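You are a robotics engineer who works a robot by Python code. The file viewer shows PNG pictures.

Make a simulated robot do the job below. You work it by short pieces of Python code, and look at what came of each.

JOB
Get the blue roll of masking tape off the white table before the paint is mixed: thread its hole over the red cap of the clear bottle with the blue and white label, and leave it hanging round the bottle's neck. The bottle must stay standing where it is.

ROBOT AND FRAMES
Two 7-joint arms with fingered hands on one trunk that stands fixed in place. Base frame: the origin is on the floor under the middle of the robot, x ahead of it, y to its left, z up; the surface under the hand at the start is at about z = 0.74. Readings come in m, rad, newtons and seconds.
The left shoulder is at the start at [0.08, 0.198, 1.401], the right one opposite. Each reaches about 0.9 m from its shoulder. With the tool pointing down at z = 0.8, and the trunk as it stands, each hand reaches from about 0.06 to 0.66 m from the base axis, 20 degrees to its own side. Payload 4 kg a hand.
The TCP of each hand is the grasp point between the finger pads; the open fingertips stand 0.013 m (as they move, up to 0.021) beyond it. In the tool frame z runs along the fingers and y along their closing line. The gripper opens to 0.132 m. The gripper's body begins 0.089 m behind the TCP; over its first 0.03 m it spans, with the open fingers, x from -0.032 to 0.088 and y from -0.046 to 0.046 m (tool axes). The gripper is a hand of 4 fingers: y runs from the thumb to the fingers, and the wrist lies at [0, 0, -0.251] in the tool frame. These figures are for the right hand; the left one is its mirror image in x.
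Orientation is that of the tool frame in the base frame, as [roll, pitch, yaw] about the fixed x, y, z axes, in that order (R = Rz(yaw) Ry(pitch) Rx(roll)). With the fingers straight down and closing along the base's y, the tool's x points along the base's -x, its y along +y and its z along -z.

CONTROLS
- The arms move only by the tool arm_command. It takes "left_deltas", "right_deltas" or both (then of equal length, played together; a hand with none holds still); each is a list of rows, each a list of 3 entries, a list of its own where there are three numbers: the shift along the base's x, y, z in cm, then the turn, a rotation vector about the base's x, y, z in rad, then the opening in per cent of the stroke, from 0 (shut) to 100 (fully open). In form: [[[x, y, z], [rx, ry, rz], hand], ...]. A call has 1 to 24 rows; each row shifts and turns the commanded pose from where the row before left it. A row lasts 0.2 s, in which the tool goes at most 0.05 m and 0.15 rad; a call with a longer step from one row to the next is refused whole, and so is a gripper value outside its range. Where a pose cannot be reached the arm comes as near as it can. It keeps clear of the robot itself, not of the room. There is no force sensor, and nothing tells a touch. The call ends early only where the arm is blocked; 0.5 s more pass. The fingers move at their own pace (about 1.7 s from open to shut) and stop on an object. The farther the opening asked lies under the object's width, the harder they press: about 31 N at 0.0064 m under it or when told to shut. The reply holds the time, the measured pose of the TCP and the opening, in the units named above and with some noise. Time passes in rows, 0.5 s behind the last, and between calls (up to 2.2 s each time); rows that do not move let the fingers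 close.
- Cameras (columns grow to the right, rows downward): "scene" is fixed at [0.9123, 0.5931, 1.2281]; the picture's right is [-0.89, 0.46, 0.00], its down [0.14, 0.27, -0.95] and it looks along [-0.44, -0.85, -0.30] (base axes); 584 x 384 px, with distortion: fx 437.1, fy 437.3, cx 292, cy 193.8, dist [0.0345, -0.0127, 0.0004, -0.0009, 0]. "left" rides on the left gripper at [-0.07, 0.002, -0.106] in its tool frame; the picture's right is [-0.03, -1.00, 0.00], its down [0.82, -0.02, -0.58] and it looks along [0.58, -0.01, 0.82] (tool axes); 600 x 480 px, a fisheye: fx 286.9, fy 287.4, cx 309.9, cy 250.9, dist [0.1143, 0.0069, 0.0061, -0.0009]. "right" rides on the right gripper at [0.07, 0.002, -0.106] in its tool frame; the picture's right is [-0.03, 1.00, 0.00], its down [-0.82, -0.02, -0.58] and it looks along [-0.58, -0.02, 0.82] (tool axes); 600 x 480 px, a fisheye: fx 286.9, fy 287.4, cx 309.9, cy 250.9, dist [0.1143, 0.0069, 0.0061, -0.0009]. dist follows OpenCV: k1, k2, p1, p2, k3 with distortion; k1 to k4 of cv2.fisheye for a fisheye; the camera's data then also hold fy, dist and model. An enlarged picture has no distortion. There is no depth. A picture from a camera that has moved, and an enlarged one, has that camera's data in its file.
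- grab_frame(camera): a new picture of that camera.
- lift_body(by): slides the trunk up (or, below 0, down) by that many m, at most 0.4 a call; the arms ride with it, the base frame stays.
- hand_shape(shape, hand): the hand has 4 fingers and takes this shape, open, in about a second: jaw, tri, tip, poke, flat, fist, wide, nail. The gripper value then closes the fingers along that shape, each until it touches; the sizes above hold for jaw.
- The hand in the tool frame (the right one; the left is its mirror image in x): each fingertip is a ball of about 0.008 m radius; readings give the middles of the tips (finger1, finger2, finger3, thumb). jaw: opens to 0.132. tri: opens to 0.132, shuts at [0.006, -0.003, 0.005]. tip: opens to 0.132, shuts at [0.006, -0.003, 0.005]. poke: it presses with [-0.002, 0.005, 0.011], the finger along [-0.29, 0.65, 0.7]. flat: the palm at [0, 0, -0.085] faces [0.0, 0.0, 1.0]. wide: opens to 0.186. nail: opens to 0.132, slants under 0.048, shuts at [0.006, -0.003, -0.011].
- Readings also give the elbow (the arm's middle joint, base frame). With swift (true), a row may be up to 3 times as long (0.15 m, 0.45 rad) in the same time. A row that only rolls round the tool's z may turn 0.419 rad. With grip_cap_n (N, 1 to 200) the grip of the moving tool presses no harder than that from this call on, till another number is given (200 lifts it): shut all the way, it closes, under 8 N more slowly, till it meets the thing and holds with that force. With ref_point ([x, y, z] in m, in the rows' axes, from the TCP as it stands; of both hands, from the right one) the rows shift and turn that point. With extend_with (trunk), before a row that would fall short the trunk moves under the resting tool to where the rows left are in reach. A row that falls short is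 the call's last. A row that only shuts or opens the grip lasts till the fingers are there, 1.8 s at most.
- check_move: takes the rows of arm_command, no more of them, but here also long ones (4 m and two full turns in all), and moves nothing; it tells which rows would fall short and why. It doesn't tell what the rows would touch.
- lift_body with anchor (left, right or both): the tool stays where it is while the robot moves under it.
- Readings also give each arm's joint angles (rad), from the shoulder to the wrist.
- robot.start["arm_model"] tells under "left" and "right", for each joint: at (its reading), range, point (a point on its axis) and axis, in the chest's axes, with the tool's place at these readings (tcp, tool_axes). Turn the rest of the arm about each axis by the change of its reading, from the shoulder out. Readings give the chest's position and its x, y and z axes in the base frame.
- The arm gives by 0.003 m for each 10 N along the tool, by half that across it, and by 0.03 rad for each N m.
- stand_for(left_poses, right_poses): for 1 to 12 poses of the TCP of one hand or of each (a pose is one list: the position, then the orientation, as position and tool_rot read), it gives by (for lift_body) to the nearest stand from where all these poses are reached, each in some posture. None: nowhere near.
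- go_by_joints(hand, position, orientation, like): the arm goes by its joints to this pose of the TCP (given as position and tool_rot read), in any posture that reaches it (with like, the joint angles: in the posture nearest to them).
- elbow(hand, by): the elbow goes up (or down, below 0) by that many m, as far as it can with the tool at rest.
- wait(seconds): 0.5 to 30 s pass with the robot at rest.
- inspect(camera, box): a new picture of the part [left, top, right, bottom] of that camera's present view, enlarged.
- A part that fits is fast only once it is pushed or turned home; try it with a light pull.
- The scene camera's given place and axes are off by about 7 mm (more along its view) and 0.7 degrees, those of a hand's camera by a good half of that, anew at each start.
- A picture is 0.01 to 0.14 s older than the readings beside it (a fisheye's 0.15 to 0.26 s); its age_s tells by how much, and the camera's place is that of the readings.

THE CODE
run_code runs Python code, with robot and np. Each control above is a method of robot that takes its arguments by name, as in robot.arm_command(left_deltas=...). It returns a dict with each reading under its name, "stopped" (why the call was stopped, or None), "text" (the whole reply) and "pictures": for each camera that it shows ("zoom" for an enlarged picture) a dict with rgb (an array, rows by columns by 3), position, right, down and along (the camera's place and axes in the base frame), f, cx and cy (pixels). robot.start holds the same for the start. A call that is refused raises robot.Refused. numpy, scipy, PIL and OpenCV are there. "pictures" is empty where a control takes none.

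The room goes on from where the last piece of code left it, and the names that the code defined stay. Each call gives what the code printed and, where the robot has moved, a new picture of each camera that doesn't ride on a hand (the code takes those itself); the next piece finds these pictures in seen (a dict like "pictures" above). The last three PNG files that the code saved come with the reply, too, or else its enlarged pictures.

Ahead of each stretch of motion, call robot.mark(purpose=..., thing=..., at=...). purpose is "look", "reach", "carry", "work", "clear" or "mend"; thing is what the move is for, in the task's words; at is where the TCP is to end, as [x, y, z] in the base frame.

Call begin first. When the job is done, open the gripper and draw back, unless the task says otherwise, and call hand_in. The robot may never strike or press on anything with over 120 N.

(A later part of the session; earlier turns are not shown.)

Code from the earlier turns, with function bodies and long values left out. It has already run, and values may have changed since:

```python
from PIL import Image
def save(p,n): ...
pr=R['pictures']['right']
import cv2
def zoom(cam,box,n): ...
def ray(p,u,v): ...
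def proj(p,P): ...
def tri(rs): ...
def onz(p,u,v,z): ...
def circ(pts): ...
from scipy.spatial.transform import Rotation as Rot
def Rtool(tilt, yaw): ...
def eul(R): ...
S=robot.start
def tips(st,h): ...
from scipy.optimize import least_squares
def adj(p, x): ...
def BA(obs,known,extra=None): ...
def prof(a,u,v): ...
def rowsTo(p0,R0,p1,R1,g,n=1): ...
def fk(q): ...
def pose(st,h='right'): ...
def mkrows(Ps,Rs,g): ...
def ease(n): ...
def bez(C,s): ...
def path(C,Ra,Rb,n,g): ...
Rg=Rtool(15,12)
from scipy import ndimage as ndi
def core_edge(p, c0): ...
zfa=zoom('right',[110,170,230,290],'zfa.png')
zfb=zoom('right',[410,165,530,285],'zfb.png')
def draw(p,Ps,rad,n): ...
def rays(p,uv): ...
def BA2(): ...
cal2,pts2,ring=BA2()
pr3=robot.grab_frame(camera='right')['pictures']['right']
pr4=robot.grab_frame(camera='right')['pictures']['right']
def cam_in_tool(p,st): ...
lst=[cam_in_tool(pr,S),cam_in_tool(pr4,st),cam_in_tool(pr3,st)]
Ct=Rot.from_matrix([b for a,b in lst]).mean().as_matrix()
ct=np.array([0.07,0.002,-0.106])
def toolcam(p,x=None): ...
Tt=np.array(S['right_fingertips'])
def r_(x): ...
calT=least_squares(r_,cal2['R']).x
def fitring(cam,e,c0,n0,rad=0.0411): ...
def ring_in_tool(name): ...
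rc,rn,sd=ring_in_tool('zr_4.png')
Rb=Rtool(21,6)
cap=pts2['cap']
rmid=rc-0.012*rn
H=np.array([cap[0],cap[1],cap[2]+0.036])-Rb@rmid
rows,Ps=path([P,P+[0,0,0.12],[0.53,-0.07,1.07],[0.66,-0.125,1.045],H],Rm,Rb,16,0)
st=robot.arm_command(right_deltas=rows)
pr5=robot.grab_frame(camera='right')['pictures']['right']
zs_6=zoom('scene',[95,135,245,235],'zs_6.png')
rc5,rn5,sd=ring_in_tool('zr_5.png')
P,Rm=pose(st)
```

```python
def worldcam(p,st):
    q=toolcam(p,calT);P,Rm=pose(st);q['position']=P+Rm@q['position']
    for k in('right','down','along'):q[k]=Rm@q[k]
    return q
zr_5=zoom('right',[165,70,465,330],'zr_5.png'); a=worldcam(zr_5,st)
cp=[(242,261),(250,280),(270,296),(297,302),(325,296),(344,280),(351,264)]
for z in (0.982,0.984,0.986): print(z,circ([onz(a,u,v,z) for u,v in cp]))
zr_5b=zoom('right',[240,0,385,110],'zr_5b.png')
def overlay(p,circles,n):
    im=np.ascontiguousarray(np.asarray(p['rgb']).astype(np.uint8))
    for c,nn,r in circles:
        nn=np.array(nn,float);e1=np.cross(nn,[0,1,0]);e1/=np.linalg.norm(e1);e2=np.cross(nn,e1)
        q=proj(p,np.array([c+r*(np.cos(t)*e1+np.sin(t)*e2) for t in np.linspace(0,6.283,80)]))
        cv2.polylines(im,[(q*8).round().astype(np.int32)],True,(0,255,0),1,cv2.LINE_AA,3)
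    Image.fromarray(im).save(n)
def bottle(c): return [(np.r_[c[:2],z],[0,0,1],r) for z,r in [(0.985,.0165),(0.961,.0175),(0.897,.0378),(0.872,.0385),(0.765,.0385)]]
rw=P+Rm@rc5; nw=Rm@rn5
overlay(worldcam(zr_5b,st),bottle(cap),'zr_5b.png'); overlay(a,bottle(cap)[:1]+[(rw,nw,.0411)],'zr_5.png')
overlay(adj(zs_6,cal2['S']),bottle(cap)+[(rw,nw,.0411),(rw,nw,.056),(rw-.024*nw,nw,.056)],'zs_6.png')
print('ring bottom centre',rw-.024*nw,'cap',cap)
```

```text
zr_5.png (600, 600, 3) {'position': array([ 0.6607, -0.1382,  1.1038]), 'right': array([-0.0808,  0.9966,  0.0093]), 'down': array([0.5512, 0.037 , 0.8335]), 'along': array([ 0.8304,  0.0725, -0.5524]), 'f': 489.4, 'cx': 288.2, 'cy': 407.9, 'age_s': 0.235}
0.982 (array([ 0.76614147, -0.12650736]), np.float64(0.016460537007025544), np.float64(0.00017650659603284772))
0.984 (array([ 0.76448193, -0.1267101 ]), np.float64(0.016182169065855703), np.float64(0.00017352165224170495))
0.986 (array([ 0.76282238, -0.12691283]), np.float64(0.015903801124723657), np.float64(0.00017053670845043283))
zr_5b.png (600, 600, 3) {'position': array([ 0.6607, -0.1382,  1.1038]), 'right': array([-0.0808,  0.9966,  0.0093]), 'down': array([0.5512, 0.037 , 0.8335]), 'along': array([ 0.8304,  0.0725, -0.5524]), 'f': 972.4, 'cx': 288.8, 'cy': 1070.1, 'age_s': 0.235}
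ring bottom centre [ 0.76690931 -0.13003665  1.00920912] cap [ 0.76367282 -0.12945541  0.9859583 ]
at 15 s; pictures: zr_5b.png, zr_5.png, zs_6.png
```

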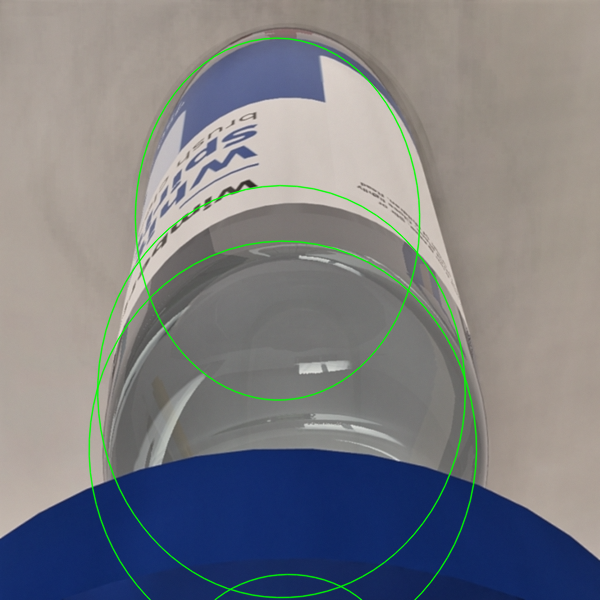

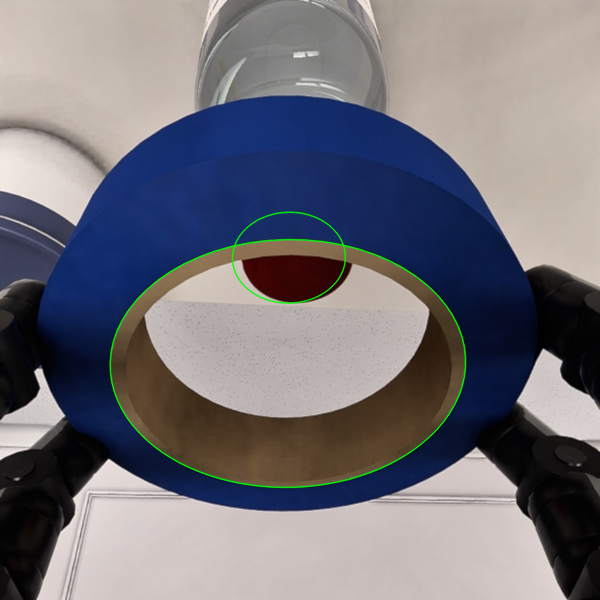

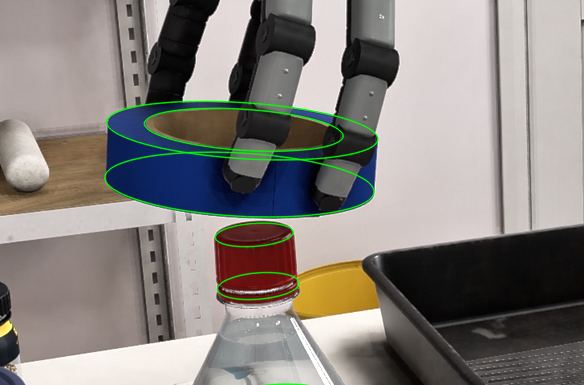

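```python
P,Rm=pose(st)
tgt=P+np.array([-0.0038,0.0032,0.918-1.0092])
rows,Ps=path([P,[tgt[0],tgt[1],P[2]-0.02],tgt],Rm,Rm,9,0)
print(Ps.round(4)); print(robot.check_move(right_deltas=rows)['text'])
st=robot.arm_command(right_deltas=rows); print(st['right_position'],st['right_tool_rot'],st['right_finger_gap'],st['stopped'])
pr6=robot.grab_frame(camera='right')['pictures']['right']; save(pr6,'r6.png')
rc6,rn6,sd=ring_in_tool('zr_6.png'); P,Rm=pose(st); rw=P+Rm@rc6; nw=Rm@rn6; print(rc6.round(4),rn6.round(3),sd,'bottom',(rw-.024*nw).round(4),nw.round(3))
zs_7=zoom('scene',[105,175,225,265],'zs_7.png')
overlay(adj(zs_7,cal2['S']),[(rw-.024*nw,nw,.056)]+bottle(cap)[:3],'zs_7.png')
```

```text
[[ 0.7649 -0.1297  1.0291]
 [ 0.7641 -0.1291  1.0243]
 [ 0.7631 -0.1282  1.0145]
 [ 0.7623 -0.1275  1.0021]
 [ 0.7618 -0.1271  0.9898]
 [ 0.7615 -0.1268  0.9775]
 [ 0.7613 -0.1266  0.9651]
 [ 0.7611 -0.1265  0.9527]
 [ 0.7611 -0.1265  0.9428]
 [ 0.7611 -0.1265  0.9379]]
every row is in reach
right fingertips at the last pose, as now bent (base frame): [[0.738, -0.072, 0.926], [0.772, -0.069, 0.939], [0.784, -0.181, 0.94], [0.75, -0.187, 0.926]]
[0.7585, -0.1275, 0.938] [3.141, 0.37, -3.038] 0.1 None
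zr_6.png (600, 600, 3) {'position': array([ 0.6558, -0.1353,  1.0131]), 'right': array([-0.0804,  0.9967,  0.0098]), 'down': array([0.55  , 0.0362, 0.8344]), 'along': array([ 0.8312,  0.0725, -0.5511]), 'f': 489.4, 'cx': 288.2, 'cy': 407.9, 'age_s': 0.239}
[-0.0004 -0.0004 -0.0041] [-0.239  0.003 -0.971] 4.178863393868416e-05 bottom [ 0.7605 -0.1278  0.9181] [-0.128 -0.01   0.992]
zs_7.png (385, 584, 3) {'position': array([0.9123, 0.5931, 1.2281]), 'right': array([-0.8863,  0.4631,  0.    ]), 'down': array([ 0.139 ,  0.2661, -0.9539]), 'along': array([-0.4417, -0.8454, -0.3002]), 'f': 1873.7, 'cx': 833.1, 'cy': 80.5, 'age_s': 0.099}
at 18 s; pictures: scene, r6.png, zr_6.png, zs_7.png
```

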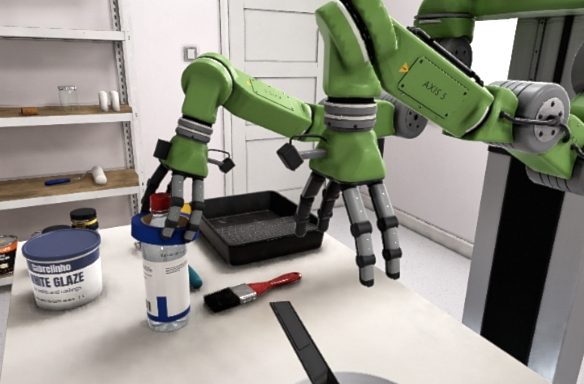

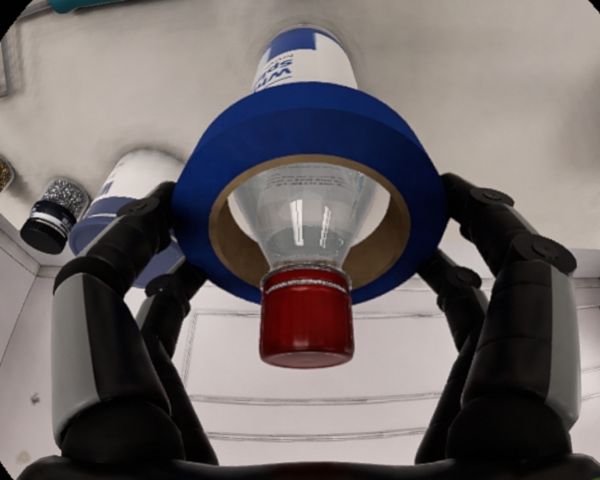

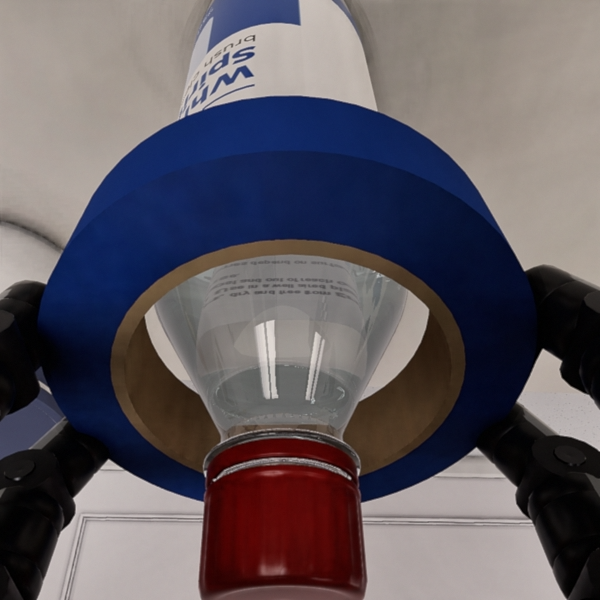

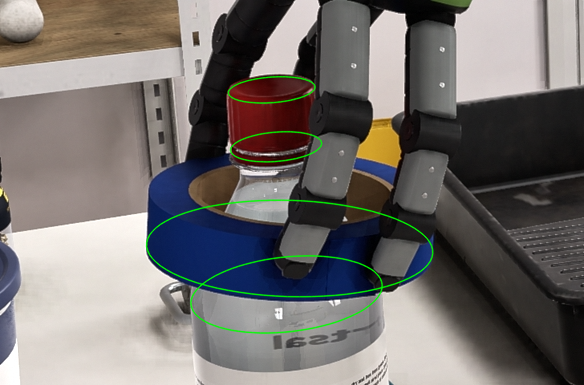

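```python
zr_6=zoom('right',[165,70,465,330],'zr_6.png'); a=worldcam(zr_6,st)
def tang(a,l,r,rad):
    o,d1=ray(a,*l);_,d2=ray(a,*r);a1=np.arctan2(d1[1],d1[0]);a2=np.arctan2(d2[1],d2[0]);D=rad/np.sin(abs(a1-a2)/2);m=(a1+a2)/2
    return (o[:2]+D*np.array([np.cos(m),np.sin(m)])).round(4),round(D,4)
print('cap',tang(a,(201,560),(365,560),.0171))
print('body',tang(a,(180,115),(377,110),.0385),tang(a,(191,55),(367,55),.0385))
o,d=ray(a,283,585); print(o,d)
for c in ([0.7637,-0.1268],):
    overlay(worldcam(pr6,st),bottle(np.array(c))+[(np.r_[c,z],[0,0,1],r) for z,r in [(0.907,.0357),(0.9206,.0295)]],'r6.png')
    overlay(a,bottle(np.array(c))+[(np.r_[c,z],[0,0,1],r) for z,r in [(0.907,.0357),(0.9206,.0295)]],'zr_6.png')
```

```text
zr_6.png (600, 600, 3) {'position': array([ 0.6558, -0.1353,  1.0131]), 'right': array([-0.0804,  0.9967,  0.0098]), 'down': array([0.55  , 0.0362, 0.8344]), 'along': array([ 0.8312,  0.0725, -0.5511]), 'f': 489.4, 'cx': 288.2, 'cy': 407.9, 'age_s': 0.239}
cap (array([ 0.7654, -0.1291]), np.float64(0.104))
body (array([ 0.7645, -0.1291]), np.float64(0.1031)) (array([ 0.7622, -0.1291]), np.float64(0.1008))
[ 0.66160864 -0.13629554  1.0091646 ] [ 0.96942714  0.06709613 -0.2360278 ]
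at 18 s; pictures: r6.png, zr_6.png
```

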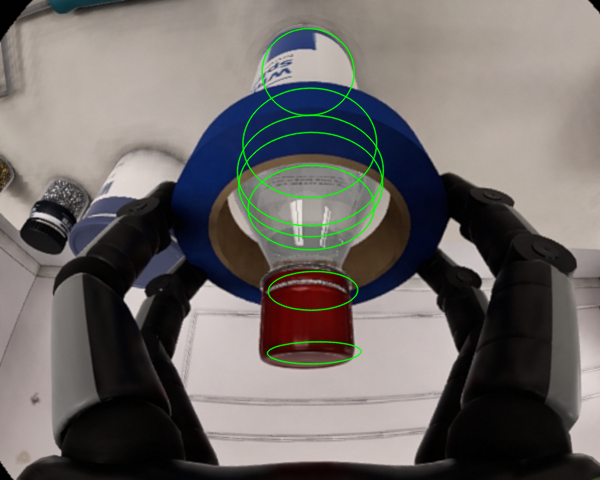

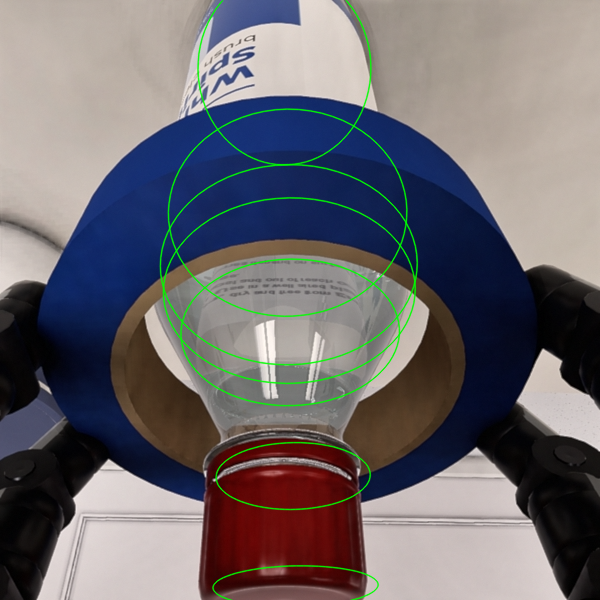

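```python
d=np.array([0.2,-0.13,-1.3])
st=robot.arm_command(right_deltas=[[(d*w).tolist(),[0,0,0],0] for w in (0.35,0.35,0.2,0.1)]); print(st['right_position'],st['right_tool_rot'],st['right_finger_gap'],st['stopped'])
pr7=robot.grab_frame(camera='right')['pictures']['right']; save(pr7,'r7.png')
rc7,rn7,sd=ring_in_tool('zr_7.png'); P,Rm=pose(st); rw=P+Rm@rc7; nw=Rm@rn7; print(rc7.round(4),rn7.round(3),sd,'bottom',(rw-.024*nw).round(4),nw.round(3))
zs_8=zoom('scene',[105,175,225,265],'zs_8.png')
overlay(adj(zs_8,cal2['S']),bottle(cap)[:1],'zs_8.png')
```

```text
[0.7598, -0.1296, 0.924] [3.141, 0.37, -3.038] 0.1 None
zr_7.png (600, 600, 3) {'position': array([ 0.6581, -0.1377,  0.9998]), 'right': array([-0.0809,  0.9967,  0.0103]), 'down': array([0.5519, 0.0361, 0.8332]), 'along': array([ 0.8299,  0.0731, -0.553 ]), 'f': 489.4, 'cx': 288.2, 'cy': 407.9, 'age_s': 0.241}
[-0.0004 -0.0004 -0.004 ] [-0.239  0.004 -0.971] 3.749632187395147e-05 bottom [ 0.7619 -0.1299  0.9041] [-0.128 -0.01   0.992]
zs_8.png (385, 584, 3) {'position': array([0.9123, 0.5931, 1.2281]), 'right': array([-0.8863,  0.4631,  0.    ]), 'down': array([ 0.139 ,  0.2661, -0.9539]), 'along': array([-0.4417, -0.8454, -0.3002]), 'f': 1873.7, 'cx': 833.1, 'cy': 80.5, 'age_s': 0.067}
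at 19 s; pictures: scene, r7.png, zr_7.png, zs_8.png
```

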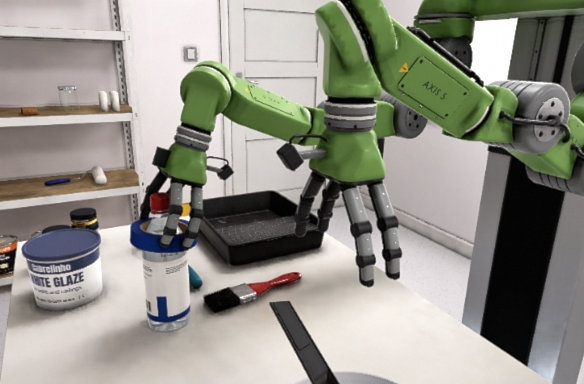

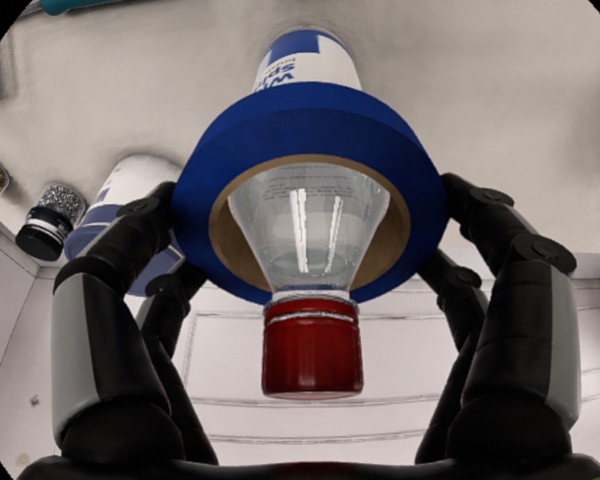

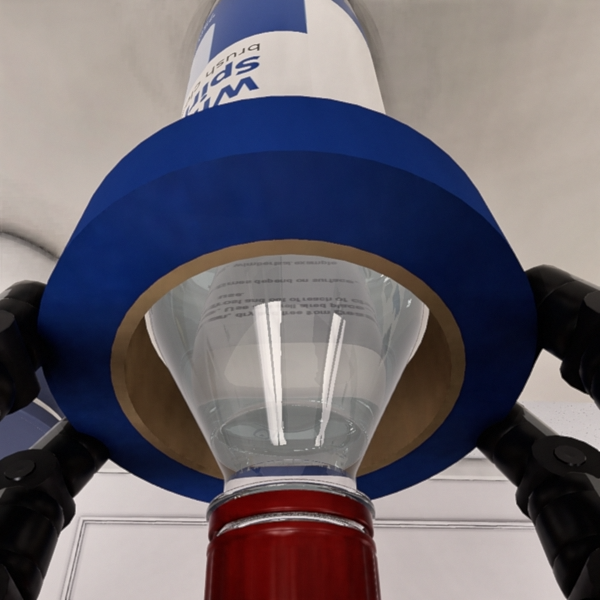

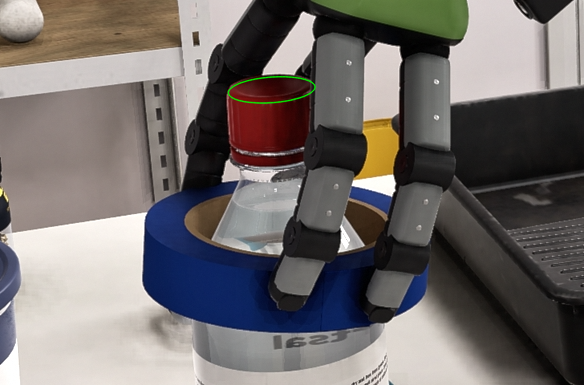

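```python
P,Rm=pose(st); back=P+np.array([-0.13,-0.02,0.11])
robot.mark(purpose='clear',thing='blue roll of masking tape',at=back.round(3).tolist())
st=robot.arm_command(right_deltas=[[[0,0,0],[0,0,0],100]]); print(st['right_position'],st['right_finger_gap'],st['stopped'],st['t'])
pr8=robot.grab_frame(camera='right')['pictures']['right']; save(pr8,'r8.png')
zs_9=zoom('scene',[105,175,225,265],'zs_9.png')
overlay(adj(zs_9,cal2['S']),bottle(cap)[:1],'zs_9.png')
```

```text
[0.7613, -0.1295, 0.9254] 0.1319 None 20.2
zs_9.png (385, 584, 3) {'position': array([0.9123, 0.5931, 1.2281]), 'right': array([-0.8863,  0.4631,  0.    ]), 'down': array([ 0.139 ,  0.2661, -0.9539]), 'along': array([-0.4417, -0.8454, -0.3002]), 'f': 1873.7, 'cx': 833.1, 'cy': 80.5, 'age_s': 0.069}
at 20 s; pictures: scene, r8.png, zs_9.png
```

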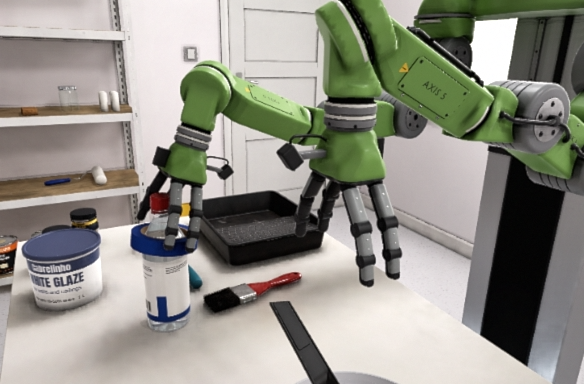

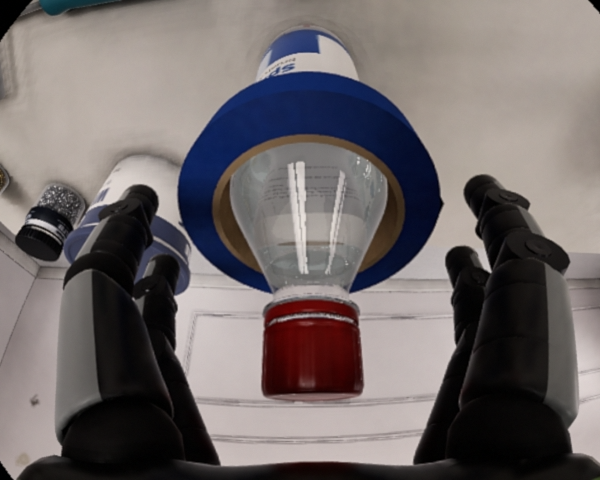

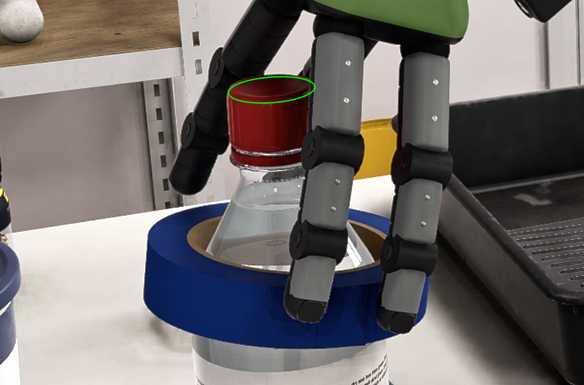

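```python
P,Rm=pose(st); back=P+np.array([-0.13,-0.016,0.11])
rows,Ps=path([P,P-0.085*Rm[:,2],back],Rm,Rm,8,100)
print(Ps.round(3)); print(robot.check_move(right_deltas=rows)['text'])
st=robot.arm_command(right_deltas=rows); print(st['right_position'],st['stopped'],st['t'])
zA=zoom('scene',[105,175,225,265],'zA.png')
st=robot.wait(seconds=2)
zB=zoom('scene',[105,175,225,265],'zB.png')
def ringS(z):
    a=adj(z,cal2['S']); im=np.asarray(z['rgb']).astype(int); m=(im[...,2]-im[...,0]>45); m[:,:100]=False; m[:,450:]=False
    lab,n=ndi.label(m); k=np.argmax(np.bincount(lab.ravel())[1:])+1; return np.round(ndi.center_of_mass(lab==k),2)
print(ringS(zA),ringS(zB))
overlay(adj(zB,cal2['S']),bottle(cap)[:1],'zB.png')
pr9=robot.grab_frame(camera='right')['pictures']['right']; save(pr9,'r9.png')
zC=zoom('scene',[60,185,280,340],'zC.png')
```

```text
[[ 0.761 -0.13   0.925]
 [ 0.757 -0.13   0.936]
 [ 0.746 -0.131  0.955]
 [ 0.73  -0.133  0.977]
 [ 0.709 -0.136  0.996]
 [ 0.687 -0.138  1.011]
 [ 0.662 -0.142  1.024]
 [ 0.642 -0.144  1.032]
 [ 0.631 -0.146  1.035]]
every row is in reach
right fingertips at the last pose, as now bent (base frame): [[0.609, -0.072, 1.023], [0.642, -0.069, 1.036], [0.658, -0.216, 1.037], [0.623, -0.219, 1.024]]
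[0.6314, -0.1445, 1.0367] None 22.4
zA.png (385, 584, 3) {'position': array([0.9123, 0.5931, 1.2281]), 'right': array([-0.8863,  0.4631,  0.    ]), 'down': array([ 0.139 ,  0.2661, -0.9539]), 'along': array([-0.4417, -0.8454, -0.3002]), 'f': 1873.7, 'cx': 833.1, 'cy': 80.5, 'age_s': 0.089}
zB.png (385, 584, 3) {'position': array([0.9123, 0.5931, 1.2281]), 'right': array([-0.8863,  0.4631,  0.    ]), 'down': array([ 0.139 ,  0.2661, -0.9539]), 'along': array([-0.4417, -0.8454, -0.3002]), 'f': 1873.7, 'cx': 833.1, 'cy': 80.5, 'age_s': 0.092}
[291.03 284.83] [291.02 284.82]
zC.png (385, 584, 3) {'position': array([0.9123, 0.5931, 1.2281]), 'right': array([-0.8863,  0.4631,  0.    ]), 'down': array([ 0.139 ,  0.2661, -0.9539]), 'along': array([-0.4417, -0.8454, -0.3002]), 'f': 1091.1, 'cx': 593.4, 'cy': 21.7, 'age_s': 0.092}
at 24 s; pictures: scene, zB.png, r9.png, zC.png
```

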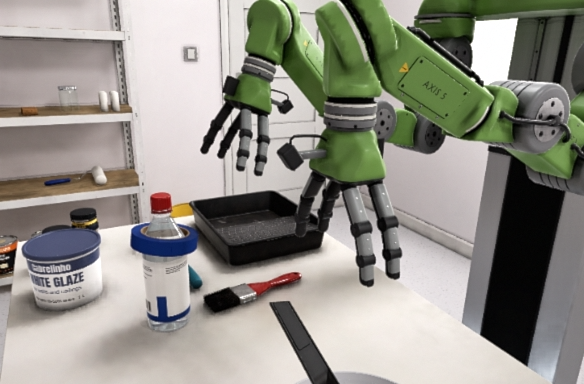

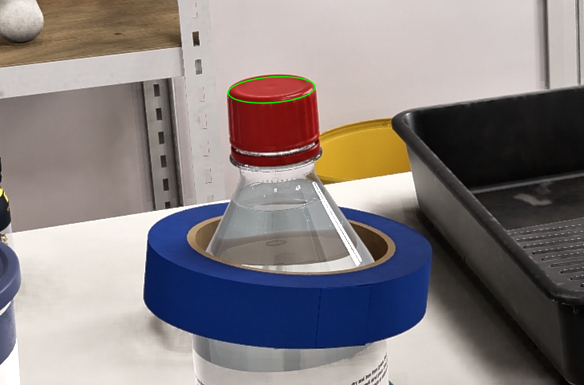

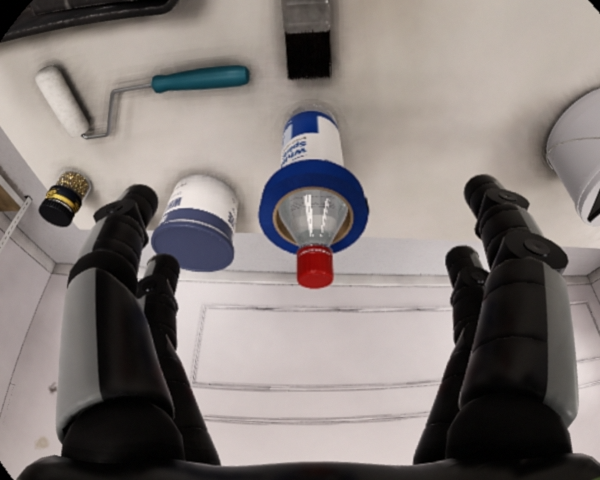

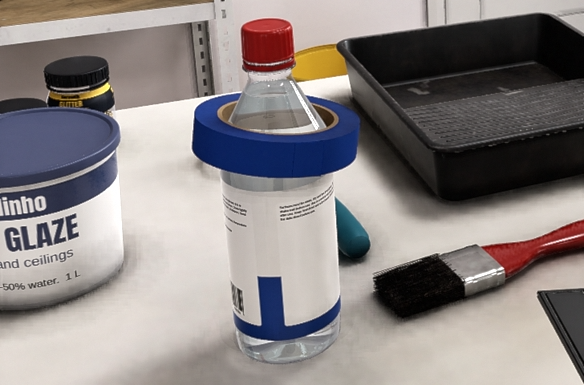

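Request:
hand_in()

```text
Handed in.
```

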